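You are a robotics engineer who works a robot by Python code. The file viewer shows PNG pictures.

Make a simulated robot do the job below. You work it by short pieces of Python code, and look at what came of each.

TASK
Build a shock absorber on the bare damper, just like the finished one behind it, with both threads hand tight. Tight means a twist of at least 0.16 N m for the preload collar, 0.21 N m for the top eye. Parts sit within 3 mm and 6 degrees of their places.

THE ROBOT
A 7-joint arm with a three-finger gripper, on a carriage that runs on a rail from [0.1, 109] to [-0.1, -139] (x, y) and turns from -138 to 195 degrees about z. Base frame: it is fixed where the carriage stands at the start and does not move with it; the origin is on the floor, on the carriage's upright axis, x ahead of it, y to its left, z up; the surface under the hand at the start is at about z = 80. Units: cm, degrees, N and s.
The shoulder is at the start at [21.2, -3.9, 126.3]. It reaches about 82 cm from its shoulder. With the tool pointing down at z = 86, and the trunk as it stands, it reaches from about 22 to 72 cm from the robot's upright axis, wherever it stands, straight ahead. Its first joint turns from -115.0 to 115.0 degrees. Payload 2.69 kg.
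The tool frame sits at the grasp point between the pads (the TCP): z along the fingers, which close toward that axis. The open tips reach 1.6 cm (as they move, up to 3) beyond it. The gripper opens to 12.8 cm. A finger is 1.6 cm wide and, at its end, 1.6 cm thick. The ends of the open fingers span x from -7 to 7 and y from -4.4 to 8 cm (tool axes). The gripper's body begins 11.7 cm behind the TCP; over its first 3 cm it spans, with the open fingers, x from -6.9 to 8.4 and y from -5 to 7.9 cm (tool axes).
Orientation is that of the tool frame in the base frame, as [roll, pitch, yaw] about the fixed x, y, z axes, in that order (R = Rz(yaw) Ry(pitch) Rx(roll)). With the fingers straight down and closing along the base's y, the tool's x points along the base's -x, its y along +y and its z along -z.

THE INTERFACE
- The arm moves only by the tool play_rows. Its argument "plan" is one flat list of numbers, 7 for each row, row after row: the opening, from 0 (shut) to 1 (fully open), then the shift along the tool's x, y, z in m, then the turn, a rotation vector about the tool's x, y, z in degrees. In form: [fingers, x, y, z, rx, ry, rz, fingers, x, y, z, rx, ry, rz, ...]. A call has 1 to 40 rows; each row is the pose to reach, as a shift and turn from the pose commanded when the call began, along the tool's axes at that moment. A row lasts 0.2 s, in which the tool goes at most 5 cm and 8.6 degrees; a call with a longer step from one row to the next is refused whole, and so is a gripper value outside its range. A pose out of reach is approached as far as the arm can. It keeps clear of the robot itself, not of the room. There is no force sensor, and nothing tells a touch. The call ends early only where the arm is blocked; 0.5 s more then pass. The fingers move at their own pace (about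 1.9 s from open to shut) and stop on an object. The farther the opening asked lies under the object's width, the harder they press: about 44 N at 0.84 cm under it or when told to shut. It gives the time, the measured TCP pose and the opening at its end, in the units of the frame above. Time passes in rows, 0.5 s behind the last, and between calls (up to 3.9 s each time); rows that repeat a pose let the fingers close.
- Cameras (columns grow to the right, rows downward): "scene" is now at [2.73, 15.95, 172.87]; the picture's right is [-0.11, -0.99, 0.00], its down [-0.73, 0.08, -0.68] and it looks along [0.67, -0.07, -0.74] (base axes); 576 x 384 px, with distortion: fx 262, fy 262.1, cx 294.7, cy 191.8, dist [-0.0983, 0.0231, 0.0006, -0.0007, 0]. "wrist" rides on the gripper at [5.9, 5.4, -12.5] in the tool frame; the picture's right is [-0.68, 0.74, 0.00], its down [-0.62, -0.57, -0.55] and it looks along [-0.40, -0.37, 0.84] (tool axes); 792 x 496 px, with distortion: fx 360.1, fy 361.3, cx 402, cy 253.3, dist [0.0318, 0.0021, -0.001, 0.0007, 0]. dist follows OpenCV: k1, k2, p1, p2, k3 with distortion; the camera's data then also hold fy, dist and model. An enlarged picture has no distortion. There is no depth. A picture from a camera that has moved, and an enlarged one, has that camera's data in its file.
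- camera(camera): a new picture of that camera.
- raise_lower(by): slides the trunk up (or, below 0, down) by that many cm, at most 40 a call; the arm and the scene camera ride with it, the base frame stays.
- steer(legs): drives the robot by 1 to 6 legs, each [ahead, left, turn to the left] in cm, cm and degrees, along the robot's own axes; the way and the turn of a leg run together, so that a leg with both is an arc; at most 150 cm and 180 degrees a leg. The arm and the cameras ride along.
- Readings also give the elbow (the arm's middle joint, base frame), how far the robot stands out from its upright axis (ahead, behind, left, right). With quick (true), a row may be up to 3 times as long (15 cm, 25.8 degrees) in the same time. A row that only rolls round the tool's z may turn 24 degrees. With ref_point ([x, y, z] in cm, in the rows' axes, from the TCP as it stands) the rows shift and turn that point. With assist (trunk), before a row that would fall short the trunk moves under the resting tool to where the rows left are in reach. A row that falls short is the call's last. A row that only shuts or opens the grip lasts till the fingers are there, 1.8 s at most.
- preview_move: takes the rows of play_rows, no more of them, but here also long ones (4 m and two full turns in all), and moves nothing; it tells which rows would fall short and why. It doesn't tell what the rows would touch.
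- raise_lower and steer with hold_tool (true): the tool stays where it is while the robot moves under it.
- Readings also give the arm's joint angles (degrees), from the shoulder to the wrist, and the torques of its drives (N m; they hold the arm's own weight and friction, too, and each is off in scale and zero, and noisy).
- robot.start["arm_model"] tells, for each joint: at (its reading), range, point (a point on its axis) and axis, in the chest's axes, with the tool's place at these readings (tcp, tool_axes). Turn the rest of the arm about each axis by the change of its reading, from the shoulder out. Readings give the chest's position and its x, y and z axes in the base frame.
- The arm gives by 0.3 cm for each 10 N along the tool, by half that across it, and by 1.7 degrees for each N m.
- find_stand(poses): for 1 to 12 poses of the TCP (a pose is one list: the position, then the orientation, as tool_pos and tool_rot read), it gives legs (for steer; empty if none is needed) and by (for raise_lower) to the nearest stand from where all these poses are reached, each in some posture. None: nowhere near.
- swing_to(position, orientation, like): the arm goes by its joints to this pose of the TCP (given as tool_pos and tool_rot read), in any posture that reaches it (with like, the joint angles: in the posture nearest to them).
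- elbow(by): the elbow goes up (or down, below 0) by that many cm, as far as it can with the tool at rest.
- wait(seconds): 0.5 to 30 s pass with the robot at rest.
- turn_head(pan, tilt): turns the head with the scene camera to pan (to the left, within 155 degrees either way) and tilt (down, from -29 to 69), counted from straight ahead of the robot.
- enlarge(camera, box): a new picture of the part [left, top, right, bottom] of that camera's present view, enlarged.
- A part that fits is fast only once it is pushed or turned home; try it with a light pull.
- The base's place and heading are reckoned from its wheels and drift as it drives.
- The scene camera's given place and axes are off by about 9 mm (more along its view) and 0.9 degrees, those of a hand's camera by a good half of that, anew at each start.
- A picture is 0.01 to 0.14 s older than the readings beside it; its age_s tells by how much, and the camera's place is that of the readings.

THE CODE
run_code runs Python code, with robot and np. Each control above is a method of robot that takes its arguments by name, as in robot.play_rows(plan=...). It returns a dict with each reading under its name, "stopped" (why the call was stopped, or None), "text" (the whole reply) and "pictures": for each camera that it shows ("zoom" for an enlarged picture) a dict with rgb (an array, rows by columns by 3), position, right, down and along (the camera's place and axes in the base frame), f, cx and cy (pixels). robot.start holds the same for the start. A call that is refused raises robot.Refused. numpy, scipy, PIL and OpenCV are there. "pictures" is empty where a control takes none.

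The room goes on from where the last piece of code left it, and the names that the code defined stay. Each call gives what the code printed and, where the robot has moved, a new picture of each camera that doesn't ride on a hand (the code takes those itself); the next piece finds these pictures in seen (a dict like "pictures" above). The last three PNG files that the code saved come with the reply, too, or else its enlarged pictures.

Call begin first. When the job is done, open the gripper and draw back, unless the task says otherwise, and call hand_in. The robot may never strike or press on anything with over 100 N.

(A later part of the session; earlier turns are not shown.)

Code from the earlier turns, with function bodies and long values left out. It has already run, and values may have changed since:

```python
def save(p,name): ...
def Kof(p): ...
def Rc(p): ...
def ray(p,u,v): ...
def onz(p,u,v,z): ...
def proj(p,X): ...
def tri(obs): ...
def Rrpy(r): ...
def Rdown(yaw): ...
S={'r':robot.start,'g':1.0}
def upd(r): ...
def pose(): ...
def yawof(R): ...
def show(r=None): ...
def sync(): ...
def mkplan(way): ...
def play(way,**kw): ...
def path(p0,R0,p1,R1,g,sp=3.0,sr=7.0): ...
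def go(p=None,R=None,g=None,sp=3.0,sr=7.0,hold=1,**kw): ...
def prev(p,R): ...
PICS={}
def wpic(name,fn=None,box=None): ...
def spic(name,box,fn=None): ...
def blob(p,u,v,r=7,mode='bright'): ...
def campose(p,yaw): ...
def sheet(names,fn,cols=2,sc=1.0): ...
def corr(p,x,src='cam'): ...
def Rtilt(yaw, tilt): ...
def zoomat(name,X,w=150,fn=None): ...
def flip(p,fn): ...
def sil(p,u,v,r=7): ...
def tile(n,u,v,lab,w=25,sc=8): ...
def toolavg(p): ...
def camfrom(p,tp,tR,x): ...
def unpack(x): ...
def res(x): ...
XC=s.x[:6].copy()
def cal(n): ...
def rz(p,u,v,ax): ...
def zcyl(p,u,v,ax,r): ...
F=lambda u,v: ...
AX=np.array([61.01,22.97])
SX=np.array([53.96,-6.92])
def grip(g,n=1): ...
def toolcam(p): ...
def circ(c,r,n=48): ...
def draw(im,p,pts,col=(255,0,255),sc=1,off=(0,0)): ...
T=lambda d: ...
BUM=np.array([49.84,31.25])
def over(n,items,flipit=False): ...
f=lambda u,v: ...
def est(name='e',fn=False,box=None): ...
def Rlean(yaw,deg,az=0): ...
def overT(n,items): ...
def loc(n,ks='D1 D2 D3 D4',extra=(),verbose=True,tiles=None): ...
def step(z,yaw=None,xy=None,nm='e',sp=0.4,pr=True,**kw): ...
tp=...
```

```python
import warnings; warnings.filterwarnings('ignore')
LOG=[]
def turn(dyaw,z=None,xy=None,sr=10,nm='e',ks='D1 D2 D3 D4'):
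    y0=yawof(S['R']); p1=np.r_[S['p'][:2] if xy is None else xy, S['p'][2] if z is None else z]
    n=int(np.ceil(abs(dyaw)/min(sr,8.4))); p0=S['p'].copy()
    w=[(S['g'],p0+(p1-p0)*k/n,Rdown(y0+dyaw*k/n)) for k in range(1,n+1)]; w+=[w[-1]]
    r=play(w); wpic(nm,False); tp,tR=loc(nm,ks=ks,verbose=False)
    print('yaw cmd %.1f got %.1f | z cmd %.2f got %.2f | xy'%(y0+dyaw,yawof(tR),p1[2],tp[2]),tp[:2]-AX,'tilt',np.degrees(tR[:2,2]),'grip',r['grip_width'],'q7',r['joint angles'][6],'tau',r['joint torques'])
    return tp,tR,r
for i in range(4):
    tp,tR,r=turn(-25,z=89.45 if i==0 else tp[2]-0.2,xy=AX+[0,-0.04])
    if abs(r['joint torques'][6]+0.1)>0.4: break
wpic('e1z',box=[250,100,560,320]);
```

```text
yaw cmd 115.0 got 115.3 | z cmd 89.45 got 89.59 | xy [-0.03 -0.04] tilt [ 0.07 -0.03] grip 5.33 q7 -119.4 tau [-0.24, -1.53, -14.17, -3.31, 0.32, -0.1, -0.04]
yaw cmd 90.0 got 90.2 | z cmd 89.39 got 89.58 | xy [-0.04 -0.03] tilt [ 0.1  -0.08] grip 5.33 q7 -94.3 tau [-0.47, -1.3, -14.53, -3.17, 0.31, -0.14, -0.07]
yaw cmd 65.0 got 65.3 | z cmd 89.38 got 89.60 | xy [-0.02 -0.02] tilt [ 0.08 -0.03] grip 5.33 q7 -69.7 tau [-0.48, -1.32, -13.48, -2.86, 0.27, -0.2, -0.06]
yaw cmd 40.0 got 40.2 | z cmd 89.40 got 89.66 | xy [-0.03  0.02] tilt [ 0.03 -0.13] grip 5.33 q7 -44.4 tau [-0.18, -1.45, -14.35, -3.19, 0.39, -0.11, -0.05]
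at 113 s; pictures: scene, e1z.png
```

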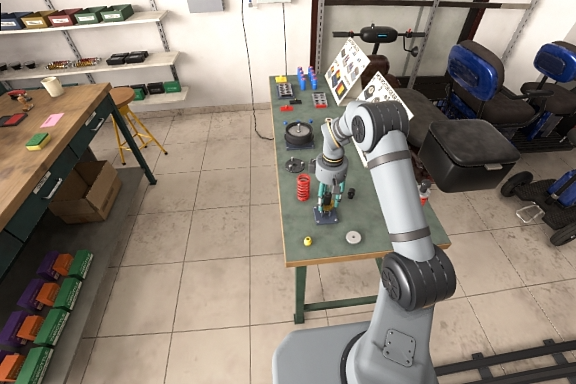

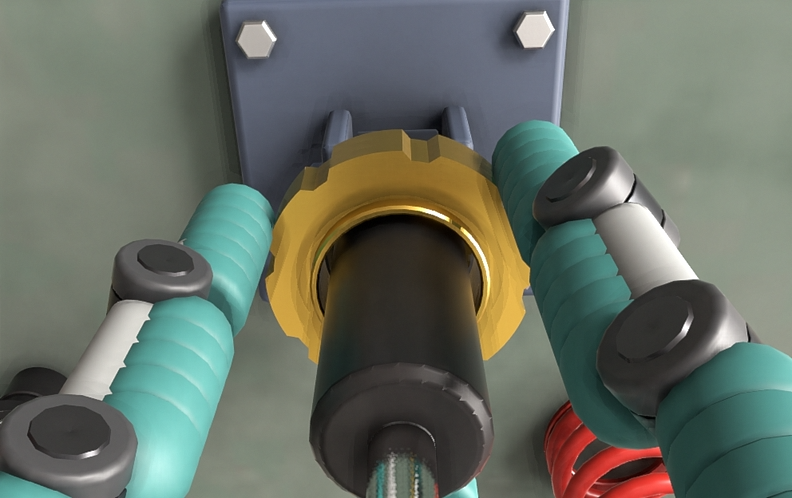

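```python
ims=[PICS['e1z']['rgb']]
for i in range(8):
    tp,tR,r=turn(-25,z=min(S['p'][2],tp[2]-0.22),xy=AX+[0,-0.02])
    if i%3==1: ims.append(wpic('e1z',False,box=[250,100,560,320])['rgb'])
    if abs(r['joint torques'][6]+0.1)>0.4: break
sheet(ims,'s.png')
```

```text
yaw cmd 15.0 got 15.2 | z cmd 89.40 got 89.64 | xy [-0.02  0.03] tilt [ 0.05 -0.11] grip 5.33 q7 -19.6 tau [-0.29, -1.2, -14.33, -3.31, 0.22, -0.16, -0.07]
no features
yaw cmd -10.0 got -9.8 | z cmd 89.40 got 89.62 | xy [0.1  0.04] tilt [-0.13 -0.05] grip 5.33 q7 4.9 tau [-0.29, -1.13, -13.95, -2.91, 0.27, -0.01, -0.04]
yaw cmd -35.0 got -35.0 | z cmd 89.40 got 89.53 | xy [0.04 0.01] tilt [-0.16 -0.07] grip 5.33 q7 29.7 tau [-0.42, -1.39, -13.93, -3.2, 0.25, -0.1, -0.04]
yaw cmd -60.0 got -59.5 | z cmd 89.31 got 89.52 | xy [ 0.03 -0.  ] tilt [-0.17  0.  ] grip 5.33 q7 53.6 tau [-0.12, -1.19, -13.16, -2.7, 0.32, -0.21, -0.03]
yaw cmd -85.0 got -84.7 | z cmd 89.30 got 89.53 | xy [ 0.04 -0.01] tilt [-0.18  0.08] grip 5.33 q7 78.1 tau [-0.18, -1.1, -13.13, -2.98, 0.37, -0.21, -0.05]
yaw cmd -110.0 got -109.7 | z cmd 89.30 got 89.58 | xy [ 0.04 -0.04] tilt [-0.06  0.2 ] grip 5.33 q7 103.3 tau [-0.25, -1.21, -13.45, -2.8, 0.24, -0.26, -0.05]
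yaw cmd -135.0 got -134.7 | z cmd 89.30 got 89.58 | xy [ 0.03 -0.03] tilt [0.01 0.05] grip 5.33 q7 127.5 tau [-0.02, -1.12, -13.52, -3.04, 0.17, -0.18, -0.08]
yaw cmd -160.0 got -159.8 | z cmd 89.30 got 89.53 | xy [ 0.01 -0.07] tilt [0.07 0.17] grip 5.33 q7 151.9 tau [-0.34, -1.39, -12.84, -2.41, 0.31, -0.18, -0.06]
at 121 s; pictures: scene, s.png
```

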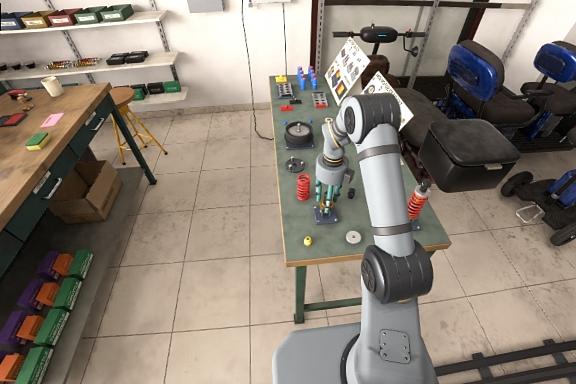

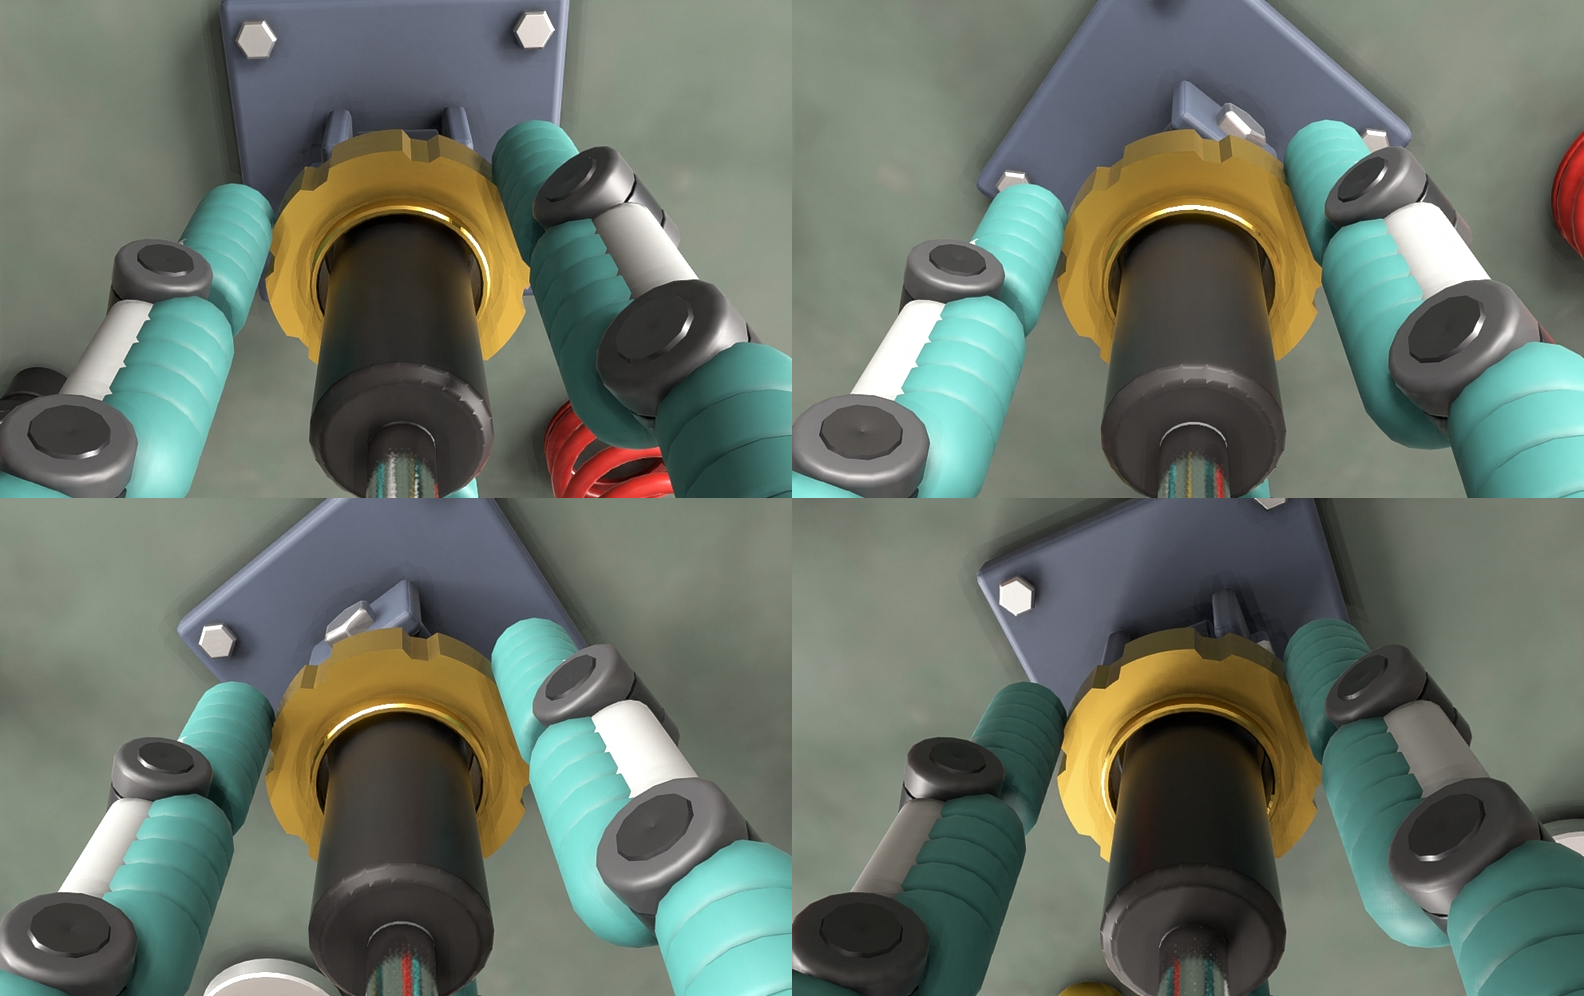

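```python
step(89.95,sp=0.2)
step(89.6,sp=0.2)
grip(0.52,2); show()
def spin(dyaw,sr=20):
    y0=yawof(S['R']); 
    while abs(dyaw)>1e-6:
        d=np.clip(dyaw,-160,160); n=int(np.ceil(abs(d)/sr)); 
        r=play([(S['g'],S['p'].copy(),Rdown(y0+d*k/n)) for k in range(1,n+1)]); y0+=d; dyaw-=d
        if r['stopped']: break
    return r
spin(315); show(); wpic('e',False); loc('e'); wpic('e1z',box=[250,100,560,320]); spic('sz',[290,175,365,230]);
```

```text
e map [61.03 22.88 89.55] rel AX [ 0.02 -0.09] map-odo [-0.01 -0.04  0.03] map-cmd [ 0.02 -0.07 -0.4 ] tilt [0.02 0.21] yaw -159.9 ['D3', 'D4'] rms 0.08
    z read 89.45 grip 5.33 tau [0.54, -1.09, -19.34, -5.99, 0.11, -0.35, -0.09] q7 152.0
e map [61.03 22.88 89.54] rel AX [ 0.02 -0.09] map-odo [-0.01 -0.04  0.03] map-cmd [ 0.02 -0.07 -0.06] tilt [0.03 0.21] yaw -159.9 ['D3', 'D4'] rms 0.07
    z read 89.45 grip 5.33 tau [0.6, -1.16, -17.04, -4.9, 0.02, -0.47, -0.13] q7 151.9
t 123.9 pos [61.12, 22.95, 89.51] rot [-179.8, -0.1, 20.1] yaw -159.9 grip 6.63 stop None 
   q [16.9, -21.0, 44.3, 96.2, -11.7, 45.9, 151.8] tau [0.62, -1.25, -14.93, -3.47, 0.01, -0.11, -0.09]
t 127.9 pos [60.86, 23.0, 89.49] rot [179.8, 0.0, -24.9] yaw 155.1 grip 6.63 stop None 
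   q [34.2, -44.0, 48.3, 87.1, -13.9, 52.0, -158.9] tau [0.69, -1.21, -15.84, -3.79, 0.0, -0.12, -0.07]
e map [60.98 22.96 89.52] rel AX [-0.03 -0.01] map-odo [ 0.03 -0.02 -0.  ] map-cmd [-0.03  0.01 -0.08] tilt [-0.11 -0.17] yaw 155.2 ['D3'] rms 0.00
at 128 s; pictures: scene, e1z.png, sz.png
```

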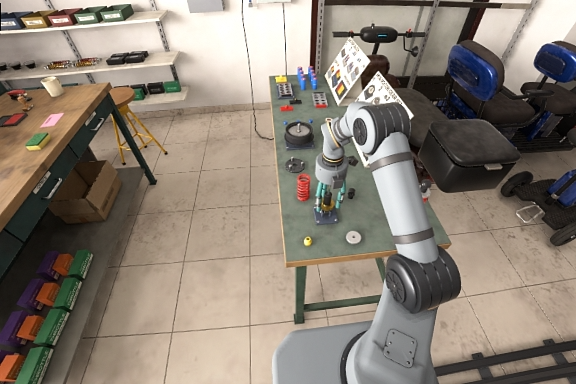

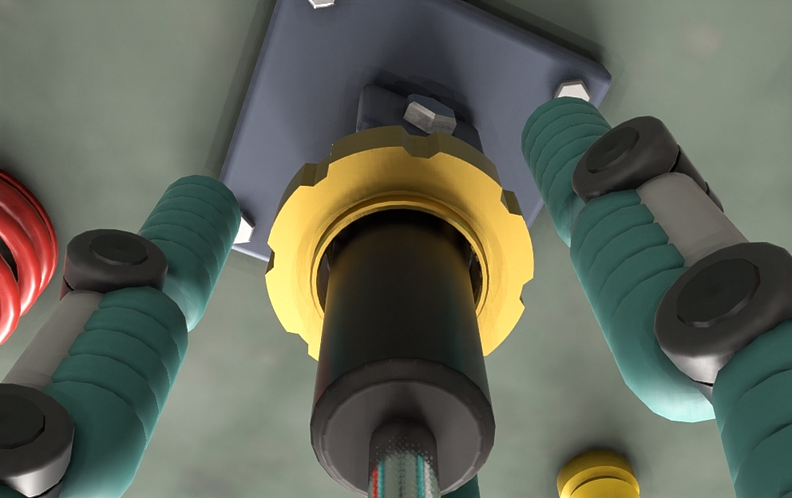

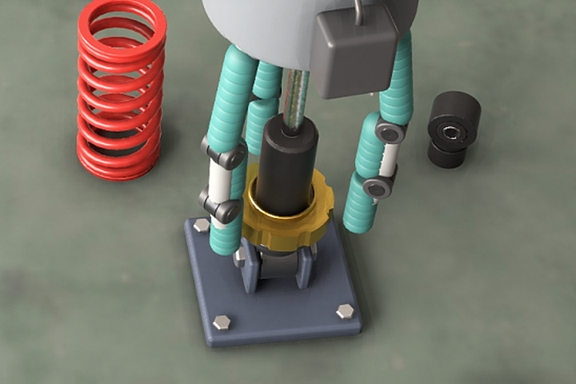

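```python
def rollrows(d,z=None,n=None):
    y0=yawof(S['R']); p0=S['p'].copy(); p1=p0.copy()
    if z is not None: p1[2]=z
    n=n or int(np.ceil(abs(d)/8.4))
    return play([(S['g'],p0+(p1-p0)*k/n,Rdown(y0+d*k/n)) for k in range(1,n+1)])
def stroke(total,stepdeg,pitch,thr=0.25,base=-0.06,pr=False):
    done=0; out=[]
    while done<total-1e-6:
        d=min(stepdeg,total-done); r=rollrows(-d,z=S['p'][2]-pitch*d/360); done+=d
        t7=r['joint torques'][6]-base; lag=(yawof(Rrpy(r['tool_rot']))-yawof(S['R'])+180)%360-180
        out.append((round(t7,2),round(lag,1)))
        if abs(t7)>thr or lag>1.5 or r['stopped']: print('TORQUE at',done,out); return True
    print(done,'tau7',[o[0] for o in out],'lag',[float(o[1]) for o in out]); return False
def ztrack(nm):
    p=wpic(nm,False,box=[250,100,560,320]); return p['rgb']
ims=[]
go([*(AX+[0,-0.02]),89.45],155,sp=0.2); grip(0.40,2); show(); ims.append(ztrack('k0'))
hit=stroke(315,21,0.15); show(); ims.append(ztrack('k1')); wpic('e',False); loc('e')
sheet(ims,'s.png')
```

```text
t 129.2 pos [60.96, 22.91, 89.38] rot [179.8, 0.0, -25.2] yaw 154.8 grip 5.39 stop None 
   q [34.1, -43.9, 48.6, 87.1, -13.8, 51.7, -158.4] tau [0.35, -1.54, -15.88, -3.73, 0.22, -0.06, -0.11]
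315 tau7 [-0.01, 0.03, 0.02, 0.0, 0.01, 0.0, 0.0, 0.02, 0.01, 0.01, 0.0, 0.0, 0.01, 0.01, -0.02] lag [0.1, -0.1, -0.1, -0.1, -0.1, -0.1, -0.0, 0.0, 0.0, 0.0, -0.3, 0.0, -0.3, -0.1, 0.1]
t 143.4 pos [61.02, 22.99, 89.23] rot [179.8, 0.1, 20.1] yaw -159.9 grip 5.35 stop None 
   q [17.5, -22.1, 44.9, 96.2, -12.1, 45.3, 153.0] tau [-0.73, -1.73, -15.26, -3.55, 0.52, -0.07, -0.08]
e map [61.04 22.91 89.3 ] rel AX [ 0.03 -0.06] map-odo [-0.03 -0.02  0.03] map-cmd [ 0.03 -0.04 -0.02] tilt [-0.04 -0.23] yaw -159.9 ['D3', 'D4'] rms 0.05
at 143 s; pictures: scene, s.png
```

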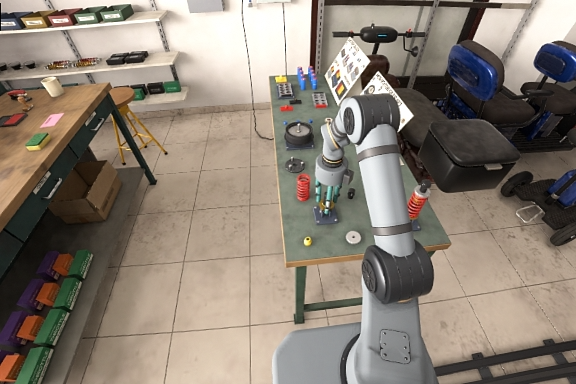

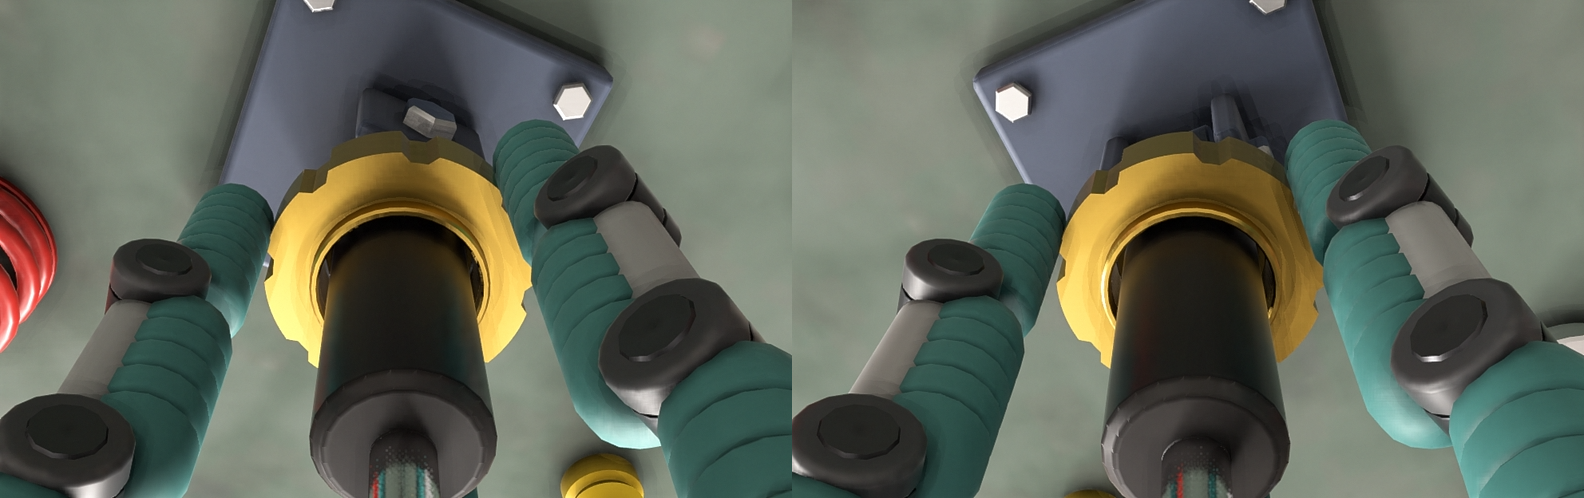

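```python
ims=[]
def cycle(stepdeg,gc=0.40,go_=0.52,pitch=0.15,tot=315,**kw):
    grip(go_,2); spin(tot); grip(gc,2)
    return stroke(tot,stepdeg,pitch,**kw)
for i in range(2):
    hit=cycle(15); ims.append(ztrack('k1')); wpic('e',False); loc('e')
    if hit: break
show(); sheet(ims,'s.png')
```

```text
315 tau7 [-0.03, 0.02, 0.0, -0.01, -0.01, 0.02, 0.01, -0.02, 0.02, 0.02, 0.0, 0.0, 0.0, 0.01, -0.02, 0.01, -0.02, 0.01, 0.0, 0.02, 0.01] lag [-0.2, 0.1, 0.0, -0.2, 0.0, 0.2, -0.1, -0.1, -0.3, -0.4, -0.2, -0.3, -0.1, -0.2, -0.2, 0.1, -0.1, -0.2, -0.2, 0.1, -0.2]
e map [61.04 22.9  89.16] rel AX [ 0.03 -0.07] map-odo [ 0.03 -0.11  0.03] map-cmd [ 0.03 -0.05 -0.02] tilt [-0.17  0.19] yaw -160.0 ['D3', 'D4'] rms 0.11
315 tau7 [0.02, 0.01, 0.0, 0.01, 0.02, -0.02, -0.05, -0.01, 0.01, 0.0, 0.0, -0.01, 0.0, -0.01, -0.01, 0.0, 0.01, -0.02, -0.01, 0.04, 0.02] lag [-0.0, -0.2, 0.0, -0.0, -0.0, -0.4, 0.0, -0.3, -0.2, 0.1, -0.1, 0.0, -0.1, -0.1, 0.2, 0.0, 0.0, -0.1, -0.1, 0.1, 0.1]
e map [61.02 22.9  88.92] rel AX [ 0.01 -0.07] map-odo [-0.04  0.01  0.08] map-cmd [ 0.01 -0.05 -0.14] tilt [0.06 0.03] yaw -159.7 ['D3', 'D4'] rms 0.16
t 184.9 pos [61.05, 22.89, 88.77] rot [180.0, -0.1, 20.1] yaw -159.9 grip 5.31 stop None 
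   q [17.4, -21.7, 45.1, 96.4, -11.5, 44.6, 152.5] tau [-0.17, -1.16, -14.07, -2.85, 0.21, 0.0, -0.04]
at 185 s; pictures: scene, s.png
```

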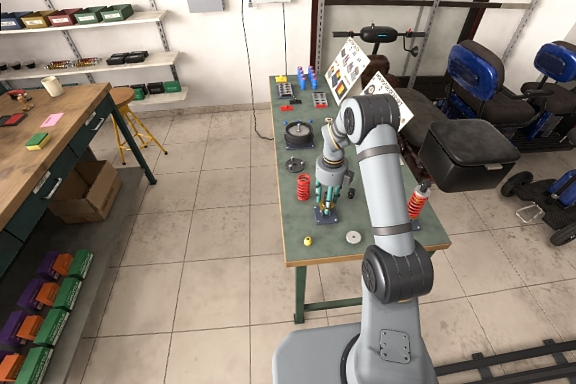

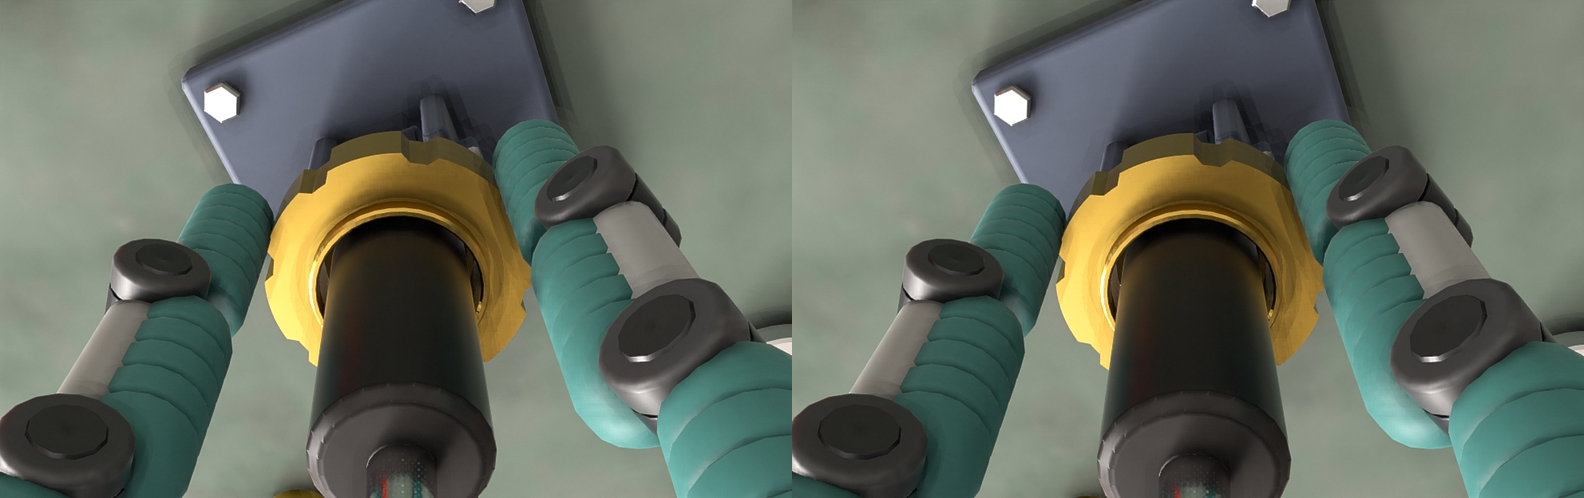

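```python
ims=[]
for i in range(2):
    hit=cycle(7.5,thr=0.12); ims.append(ztrack('k1')); wpic('e',False); loc('e')
    if hit: break
show(); sheet(ims,'s.png')
```

```text
TORQUE at 180.0 [(0.0, np.float64(-0.2)), (0.0, np.float64(-0.1)), (0.0, np.float64(-0.0)), (-0.01, np.float64(0.2)), (-0.01, np.float64(-0.0)), (-0.01, np.float64(0.1)), (-0.03, np.float64(-0.3)), (-0.01, np.float64(-0.1)), (-0.01, np.float64(-0.1)), (0.02, np.float64(0.0)), (0.0, np.float64(0.1)), (0.01, np.float64(0.1)), (0.0, np.float64(-0.1)), (-0.02, np.float64(0.0)), (-0.11, np.float64(0.1)), (0.02, np.float64(-0.1)), (0.01, np.float64(0.0)), (0.02, np.float64(0.1)), (0.01, np.float64(-0.1)), (0.0, np.float64(0.0)), (0.02, np.float64(0.3)), (0.0, np.float64(0.0)), (0.08, np.float64(0.1)), (0.13, np.float64(0.4))]
e map [61.06 22.98 88.78] rel AX [0.05 0.01] map-odo [0.05 0.08 0.  ] map-cmd [ 0.05  0.03 -0.2 ] tilt [-0.19  0.03] yaw -24.6 ['D4'] rms 0.00
t 204.0 pos [60.88, 22.91, 88.78] rot [-179.9, -0.2, 155.4] yaw -24.6 grip 5.32 stop None 
   q [29.4, -37.6, 47.9, 90.5, -12.6, 48.5, 20.1] tau [0.68, -0.66, -17.3, -5.3, 0.22, -0.6, 0.07]
at 204 s; pictures: scene, s.png
```

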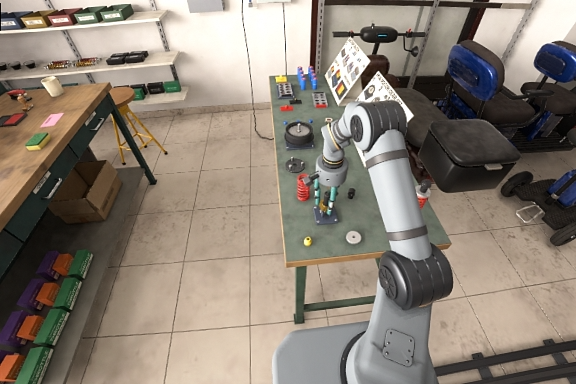

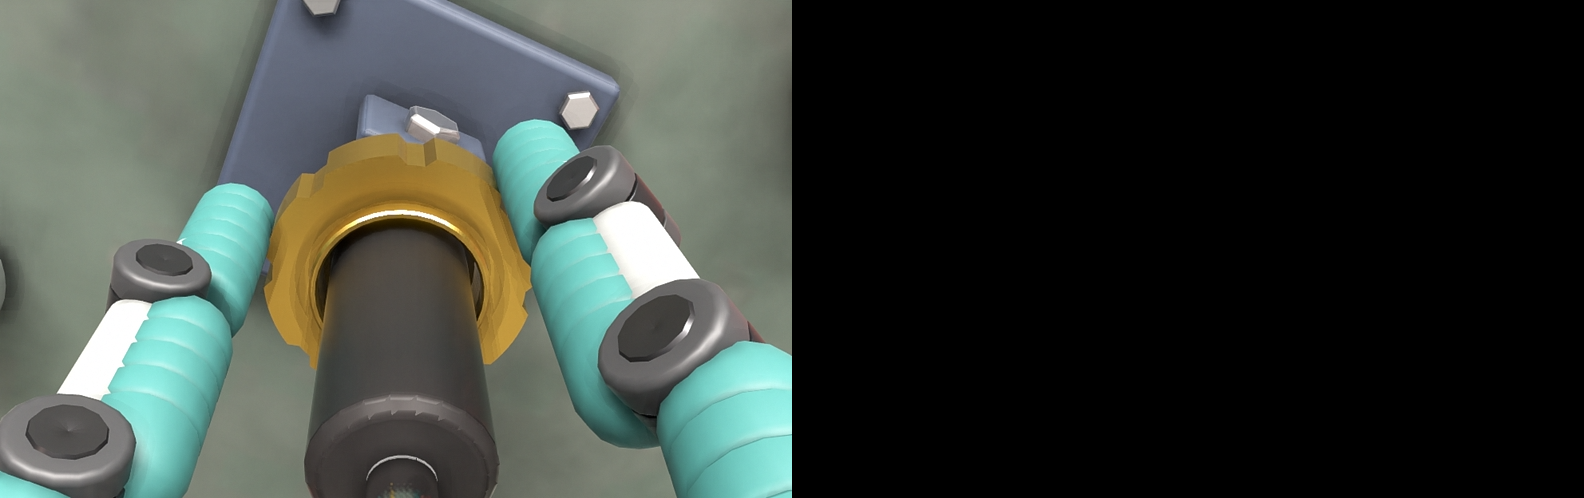

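```python
go(np.r_[S['p'][:2],88.85],sp=0.2); show()
for i in range(14):
    r=rollrows(-3); t7=r['joint torques'][6]+0.06
    print('yaw cmd %.1f got %.1f tau7 %.2f'%(yawof(S['R']),yawof(Rrpy(r['tool_rot'])),t7),r['tool_pos'],r['grip_width'])
    if t7>0.33: break
sheet([PICS['k1']['rgb'],ztrack('k2')],'s.png')
```

```text
t 205.0 pos [60.88, 22.91, 88.78] rot [-179.9, -0.1, 155.3] yaw -24.7 grip 5.32 stop None 
   q [29.3, -37.5, 48.0, 90.4, -12.6, 48.5, 20.1] tau [0.65, -0.96, -14.59, -3.76, 0.17, -0.27, 0.02]
yaw cmd -28.0 got -27.5 tau7 0.16 [60.87, 22.91, 88.77] 5.32
yaw cmd -31.0 got -30.6 tau7 0.18 [60.87, 22.91, 88.76] 5.32
yaw cmd -34.0 got -33.6 tau7 0.21 [60.86, 22.91, 88.74] 5.32
yaw cmd -37.0 got -36.4 tau7 0.24 [60.86, 22.91, 88.73] 5.36
yaw cmd -40.0 got -39.6 tau7 0.26 [60.86, 22.91, 88.73] 5.36
yaw cmd -43.0 got -42.7 tau7 0.24 [60.86, 22.91, 88.73] 5.36
yaw cmd -46.0 got -45.4 tau7 0.28 [60.86, 22.91, 88.73] 5.36
yaw cmd -49.0 got -48.1 tau7 0.42 [60.86, 22.89, 88.73] 5.4
at 209 s; pictures: scene, s.png
```

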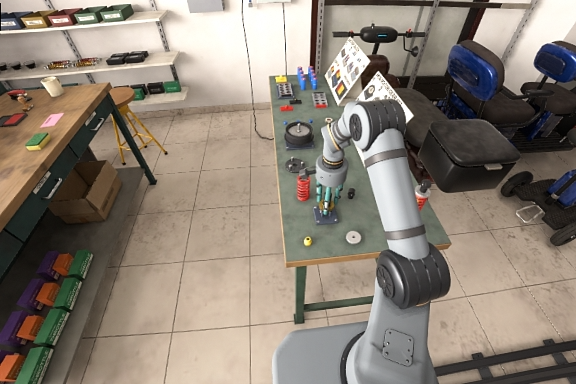

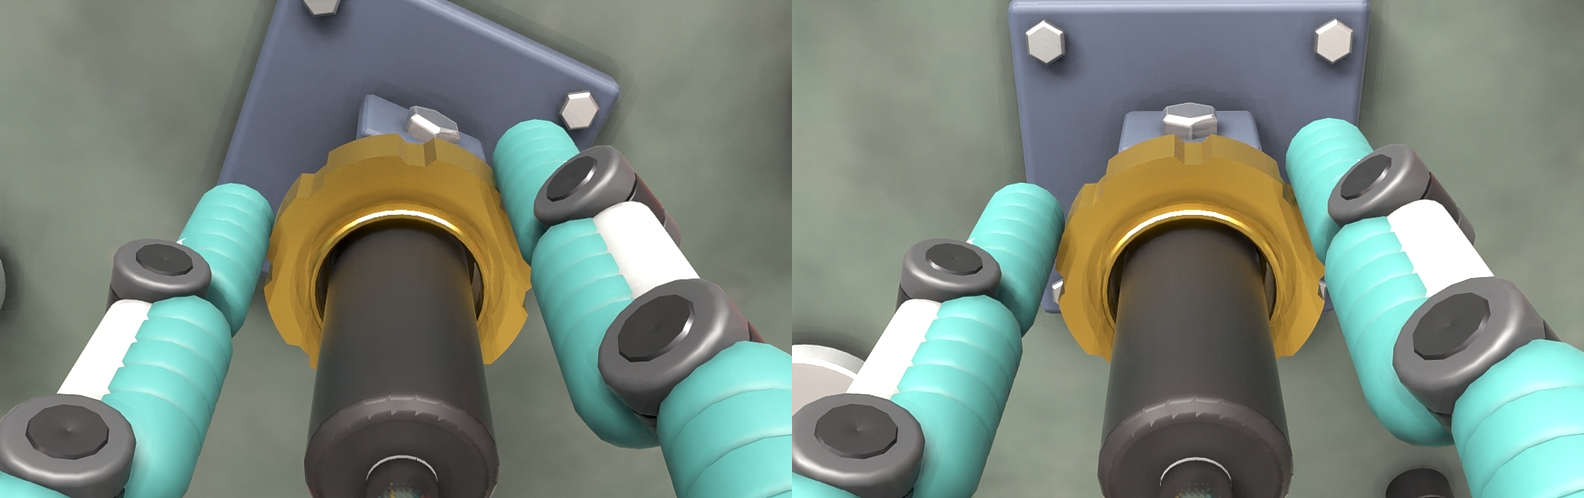

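```python
grip(0.55,2); show()
go([*AX,96],sp=1.5); go([*AX,110],sp=3)
go([52,36,112],Rtilt(-5,15),g=1.0); go([50,38,110],Rtilt(-5,30)); go([49,38,95],Rtilt(-5,38),hold=2); show()
wpic('f0'); loc('f0',ks='D1 D2 D4')
zoomat('f0a',[*AX,86],w=140,fn=False); zoomat('f0b',[*SX,86],w=132,fn=False)
def calm(n,base):
    return camfrom(PICS[n],*PICS[base]['map'],XC)
def overM(n,base,items,flipit=True):
    p=calm(n,base); im=np.ascontiguousarray(p['rgb']).copy()
    for c,z,r in items: draw(im,p,circ([c[0],c[1],z],r),(0,255,255))
    return im[::-1,::-1] if flipit else im
sheet([overM('f0a','f0',[]),overM('f0b','f0',[]),overM('f0a','f0',[(AX,85.5,2.68),(AX,86.7,2.68)]),overM('f0b','f0',[(SX,85.5,2.68),(SX,86.7,2.68)])],'s.png')
```

```text
t 210.1 pos [60.86, 22.9, 88.73] rot [179.9, 0.1, 130.8] yaw -49.2 grip 7.03 stop None 
   q [27.6, -35.4, 47.4, 91.9, -12.3, 47.2, 44.7] tau [0.51, -1.2, -15.65, -3.64, 0.03, -0.08, -0.07]
t 218.2 pos [49.0, 37.95, 94.96] rot [-152.0, 27.0, -178.1] yaw -11.7 grip 12.75 stop None 
   q [8.1, -69.0, 35.3, 119.8, -64.8, 59.5, 90.2] tau [1.02, -1.1, -12.43, -1.95, -0.38, 0.56, -0.14]
f0 map [49.35 37.27 94.98] rel AX [-11.66  14.3 ] map-odo [ 0.38 -0.64  0.06] map-cmd [ 0.35 -0.73 -0.02] tilt [ 23.79 -26.16] yaw -11.7 ['D1'] rms 0.06
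at 218 s; pictures: scene, f0.png, s.png
```

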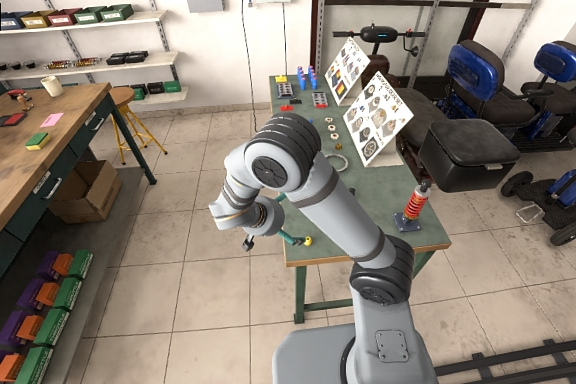

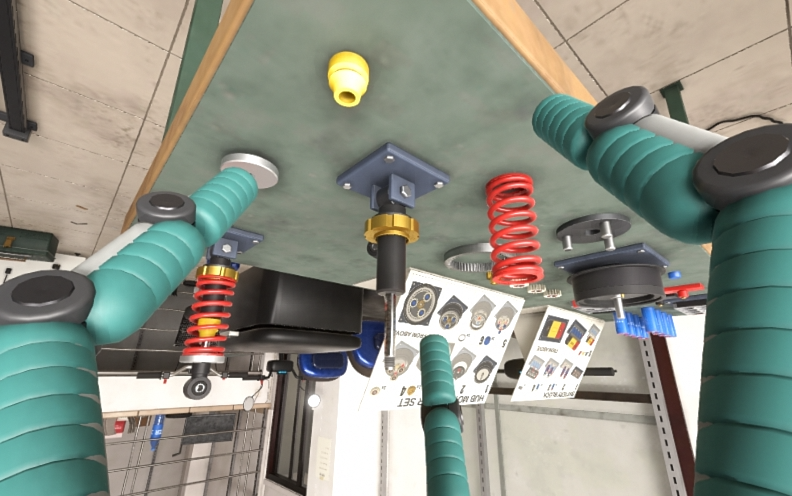

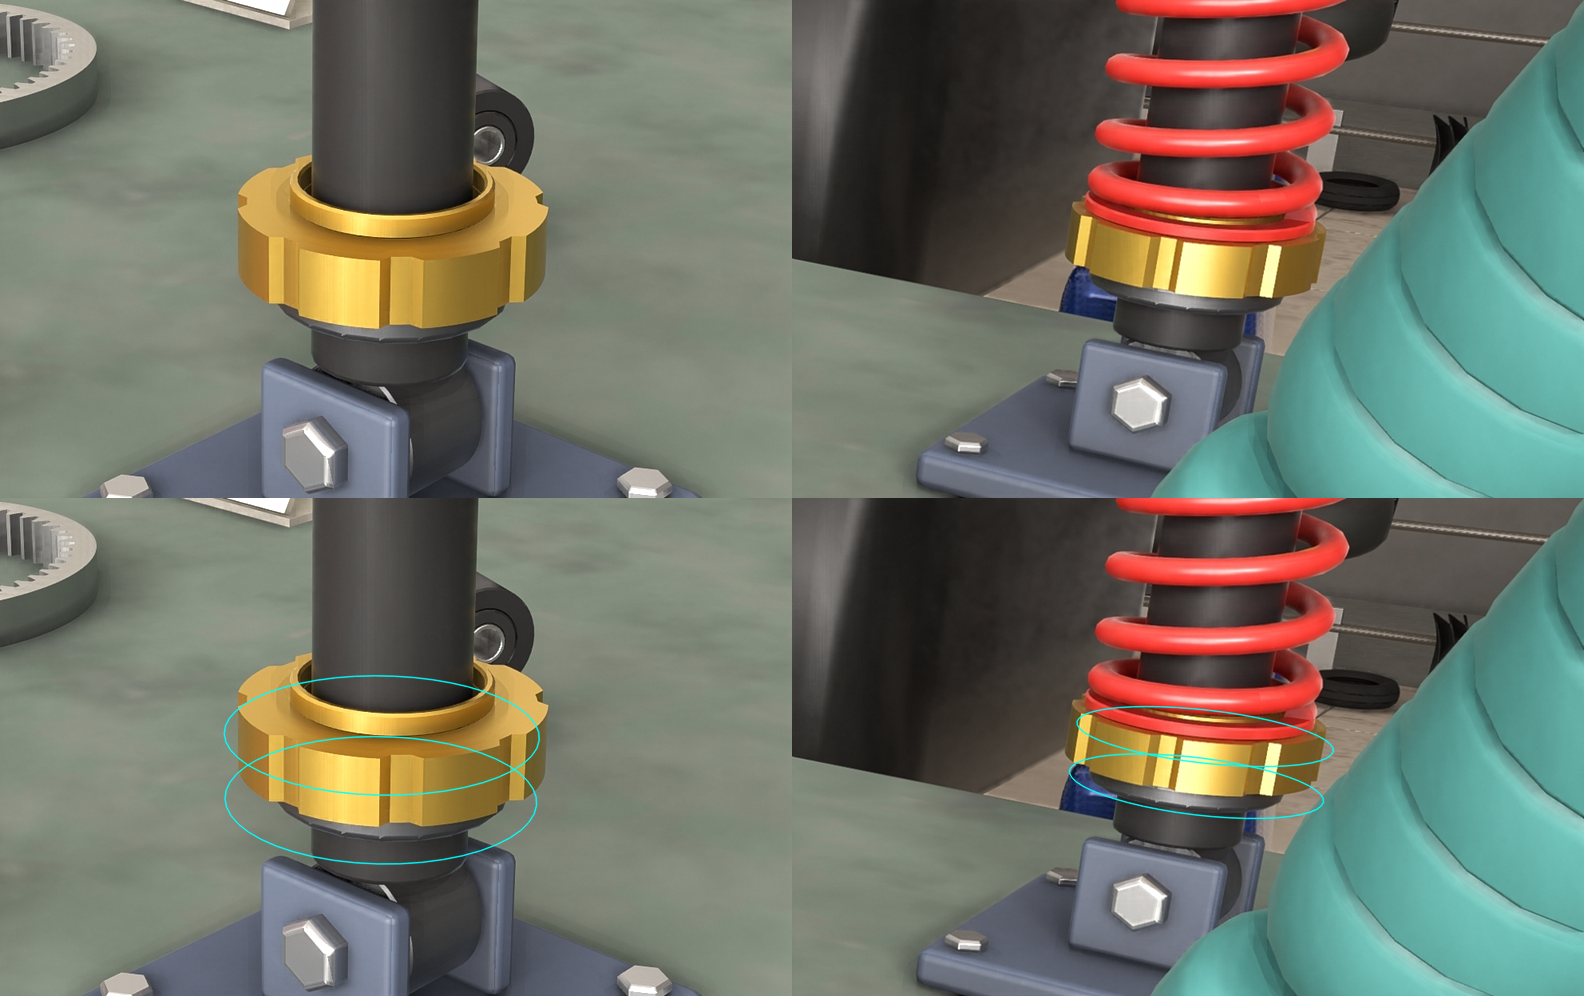

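```python
p=cal('f0a'); print('mine: collar top',zcyl(p,*F(440,252),AX,2.68),'bot',zcyl(p,*F(440,326),AX,2.68),'flange lower edge',zcyl(p,*F(392,341),AX,2.08),'neck bottom',zcyl(p,*F(392,385),AX,1.39), rz(p,*F(238,215),AX),rz(p,*F(548,215),AX))
p=cal('f0b'); print('sample: collar top',zcyl(p,*F(1205-792,243),SX,2.68),'bot',zcyl(p,*F(1200-792,295),SX,2.68),'flange lower edge',zcyl(p,*F(1183-792,306),SX,2.08),'neck bottom',zcyl(p,*F(1178-792,348),SX,1.39),rz(p,*F(1070-792,215),SX),rz(p,*F(1326-792,235),SX))
p=cal('c3t'); print('bare: flange upper edge',zcyl(p,*F(380,317),AX,2.08),'lower',zcyl(p,*F(380,337),AX,2.08),'neck bottom',zcyl(p,*F(378,376),AX,1.39))
```

```text
mine: collar top 87.04 bot 85.73 flange lower edge 85.23 neck bottom 84.08 (-2.621, 86.69) (2.75, 86.8)
sample: collar top 86.93 bot 85.72 flange lower edge 85.27 neck bottom 84.06 (-2.673, 86.63) (2.723, 86.84)
bare: flange upper edge 85.72 lower 85.33 neck bottom 84.17
at 218 s; pictures: none, as the robot has not moved
```

```python
go([49,38,104],Rtilt(-5,25)); go([*BUM,100],-45,g=0.4); go([*BUM,89],-45,sp=2,hold=2); show()
est('p0','p0.png'); zoomat('p0z',[*BUM,81.4],w=150,fn=False)
save({'rgb':over('p0z',[(BUM,80.2,1.35),(BUM,82.58,.85),(BUM,82.58,.545)])},'s.png')
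```

```text
t 223.0 pos [49.8, 31.25, 88.86] rot [-179.7, 0.0, 135.0] yaw -45.0 grip 5.15 stop None 
   q [25.3, -49.6, 35.4, 119.5, -7.6, 29.3, 62.1] tau [1.13, -1.52, -12.75, -2.45, 0.11, -0.18, -0.1]
est [49.8  31.24 88.87] cmd [49.84 31.25 89.  ] tilt(x,y deg) [-0.14 -0.22] yaw -45.00
at 223 s; pictures: scene, p0.png, s.png
```

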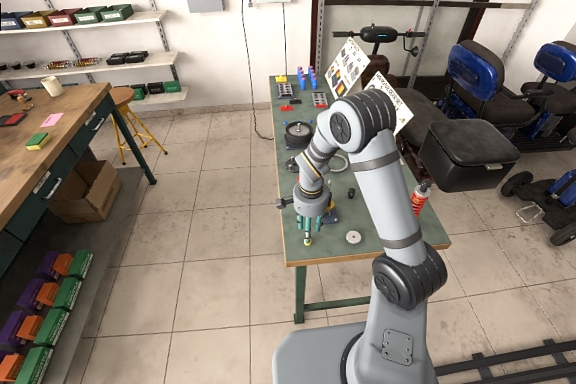

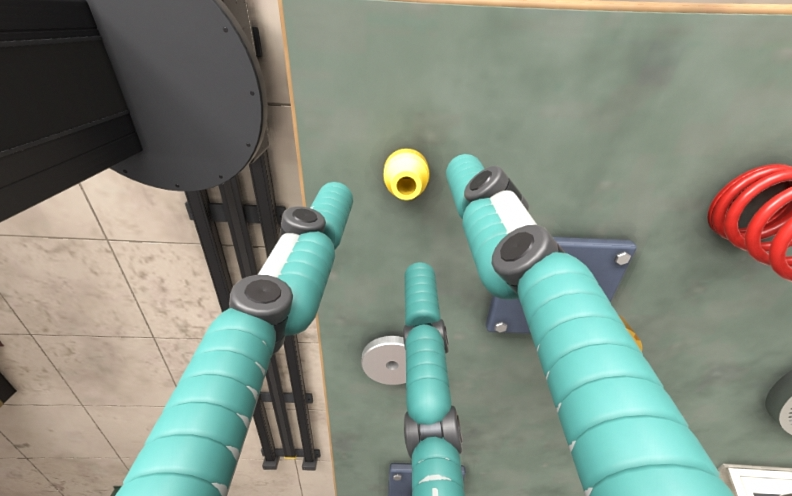

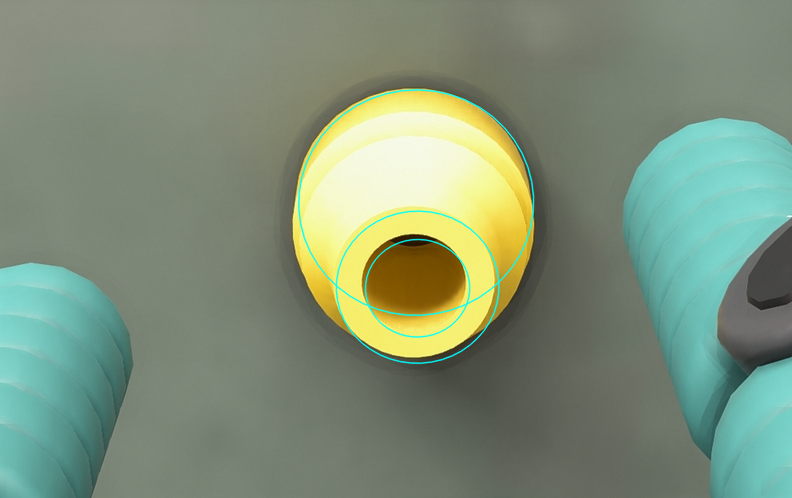

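```python
go([*BUM,85],sp=1.2); go([*BUM,83.45],sp=0.5,hold=2); show(); est('p1'); wpic('p1z',False,box=[300,140,510,280])
save({'rgb':overT('p1z',[((0,0),3.15,1.35),((0,0),0.78,.85),((0,0),.78,.545)])},'s.png')
```

```text
t 225.5 pos [49.78, 31.35, 83.26] rot [-179.8, 0.0, 135.0] yaw -45.0 grip 5.15 stop None 
   q [30.6, -56.5, 47.7, 115.3, -5.3, 19.9, 66.2] tau [0.29, -1.07, -13.66, -2.17, 0.12, -0.18, -0.11]
est [49.83 31.31 83.22] cmd [49.84 31.25 83.45] tilt(x,y deg) [-0.11 -0.14] yaw -45.05
at 225 s; pictures: scene, s.png
```

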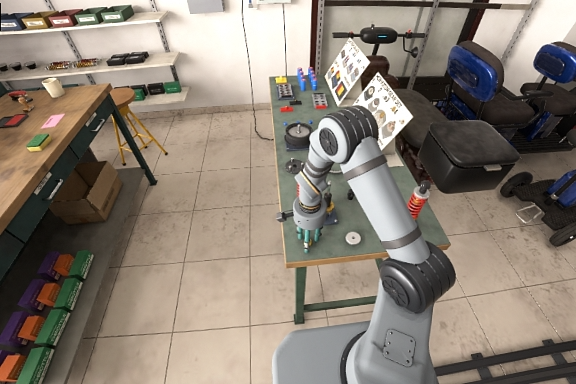

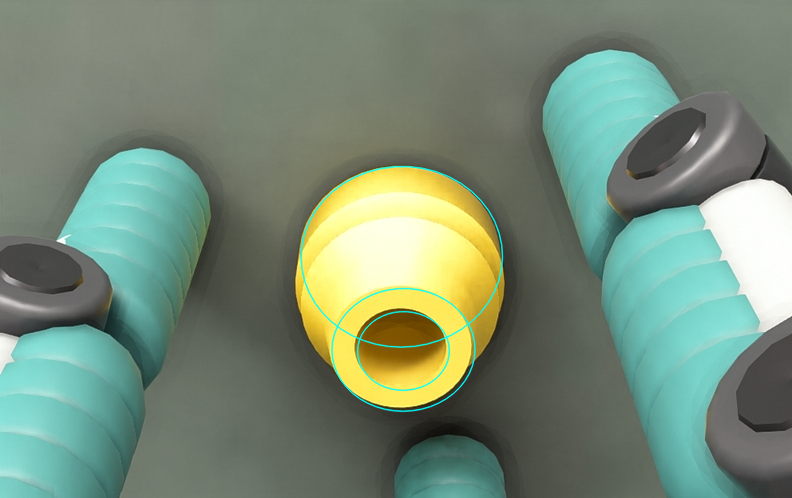

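```python
grip(0.26,1); grip(0.18,2); show(); wpic('p1z',False,box=[300,140,510,280])
go(S['p']+[0,0,2],sp=0.7); go(np.r_[BUM,106],sp=3,hold=1); wpic('p2z',False,box=[300,140,510,280]); show()
it=[((0,0),3.15,1.35),((0,0),0.8,.85),((0,0),.8,.545)]
sheet([overT('p1z',it),overT('p2z',it)],'s.png')
if S['r']['grip_width']>2.45:
    go([*AX,106],-45,hold=1); step(103.3,sp=1); wpic('e1z',box=[300,100,510,280])
```

```text
t 227.2 pos [49.79, 31.34, 83.26] rot [-179.8, 0.0, 135.0] yaw -45.0 grip 2.69 stop None 
   q [30.7, -56.5, 47.7, 115.4, -5.2, 19.8, 66.2] tau [0.7, -1.18, -13.82, -1.99, 0.04, -0.1, -0.12]
t 230.4 pos [49.92, 31.15, 105.77] rot [-179.6, 0.0, 135.0] yaw -45.0 grip 2.69 stop None 
   q [24.3, -48.2, 14.6, 106.4, -19.3, 69.6, 49.9] tau [0.49, -1.05, -10.61, -4.77, 0.06, -0.06, -0.08]
e map [ 61.03  22.95 103.15] rel AX [ 0.02 -0.02] map-odo [-0.02 -0.    0.01] map-cmd [ 0.02 -0.02 -0.15] tilt [-0.07 -0.01] yaw -45.1 ['D1', 'D2', 'D4'] rms 0.11
    z read 103.14 grip 2.69 tau [0.86, -1.16, -14.71, -4.59, 0.06, -0.06, -0.16] q7 30.8
at 233 s; pictures: scene, s.png, e1z.png
```

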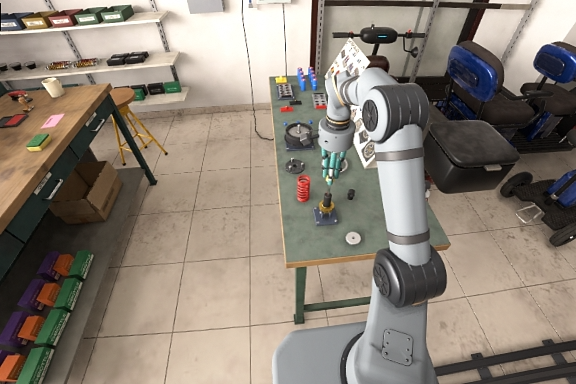

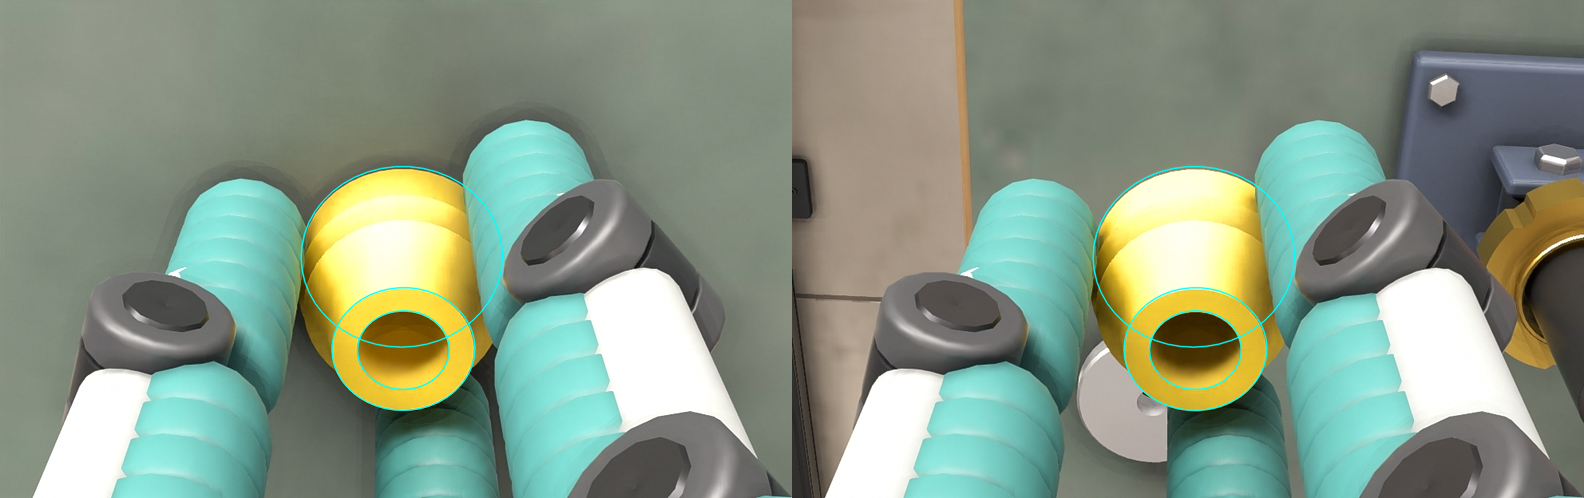

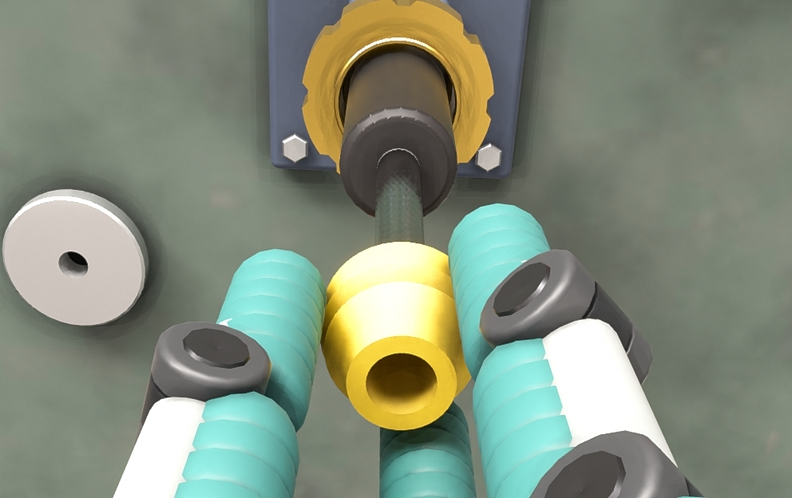

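```python
for z in (102.3,101.8,101.0,99.5,97.5,96.2,95.9,95.7):
    tp,tR=step(z,sp=0.4)
    if tp[2]-z>0.08: print('resist'); break
wpic('e1z',box=[250,100,560,330]);
```

```text
e map [ 61.06  23.   102.06] rel AX [0.05 0.03] map-odo [ 0.01 -0.01  0.01] map-cmd [ 0.05  0.03 -0.24] tilt [-0.15 -0.03] yaw -45.1 ['D1', 'D4'] rms 0.03
    z read 102.01 grip 2.69 tau [0.94, -1.19, -14.77, -4.64, 0.02, -0.06, -0.11] q7 31.7
e map [ 61.02  22.97 101.59] rel AX [ 0.01 -0.  ] map-odo [-0.02 -0.03 -0.  ] map-cmd [ 0.01 -0.   -0.21] tilt [-0.11  0.02] yaw -45.1 ['D1', 'D4'] rms 0.01
    z read 101.56 grip 2.69 tau [0.86, -1.18, -14.79, -4.56, 0.06, -0.12, -0.1] q7 32.2
e map [ 61.06  23.   100.91] rel AX [0.05 0.03] map-odo [ 0.01  0.07 -0.02] map-cmd [ 0.05  0.03 -0.09] tilt [-0.1  -0.05] yaw -45.1 ['D1', 'D4'] rms 0.09
    z read 100.84 grip 2.69 tau [0.87, -1.1, -14.88, -4.42, 0.04, -0.07, -0.12] q7 32.8
e map [61.03 23.   99.32] rel AX [0.02 0.03] map-odo [ 0.11  0.05 -0.02] map-cmd [ 0.02  0.03 -0.18] tilt [-0.05 -0.02] yaw -45.1 ['D1', 'D4'] rms 0.07
    z read 99.34 grip 2.69 tau [0.8, -1.24, -15.03, -4.34, 0.08, -0.1, -0.12] q7 34.1
e map [61.04 22.97 97.33] rel AX [ 0.03 -0.  ] map-odo [-0.04  0.06 -0.  ] map-cmd [ 0.03 -0.   -0.17] tilt [-0.06 -0.03] yaw -45.1 ['D1', 'D4'] rms 0.01
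    z read 97.32 grip 2.69 tau [0.66, -1.15, -14.43, -4.38, 0.08, -0.18, -0.08] q7 35.6
e map [61.03 23.02 96.  ] rel AX [0.02 0.05] map-odo [ 0.04 -0.01 -0.01] map-cmd [ 0.02  0.05 -0.2 ] tilt [-0.04 -0.03] yaw -45.1 ['D1', 'D4'] rms 0.04
    z read 96.0 grip 2.69 tau [0.99, -1.59, -15.43, -4.04, 0.22, -0.19, -0.09] q7 37.0
e map [61.04 23.02 95.79] rel AX [0.03 0.05] map-odo [-0.09  0.05 -0.02] map-cmd [ 0.03  0.05 -0.11] tilt [-0.06 -0.08] yaw -45.1 ['D1', 'D4'] rms 0.06
    z read 95.74 grip 2.69 tau [0.45, -1.2, -14.77, -3.96, 0.1, -0.08, -0.11] q7 37.2
e map [61.06 23.02 95.79] rel AX [0.05 0.05] map-odo [-0.07  0.04 -0.02] map-cmd [0.05 0.05 0.09] tilt [-0.03 -0.09] yaw -45.1 ['D1', 'D4'] rms 0.05
    z read 95.74 grip 2.69 tau [0.48, -1.25, -12.38, -2.86, 0.11, -0.15, -0.07] q7 37.2
resist
at 242 s; pictures: scene, e1z.png
```

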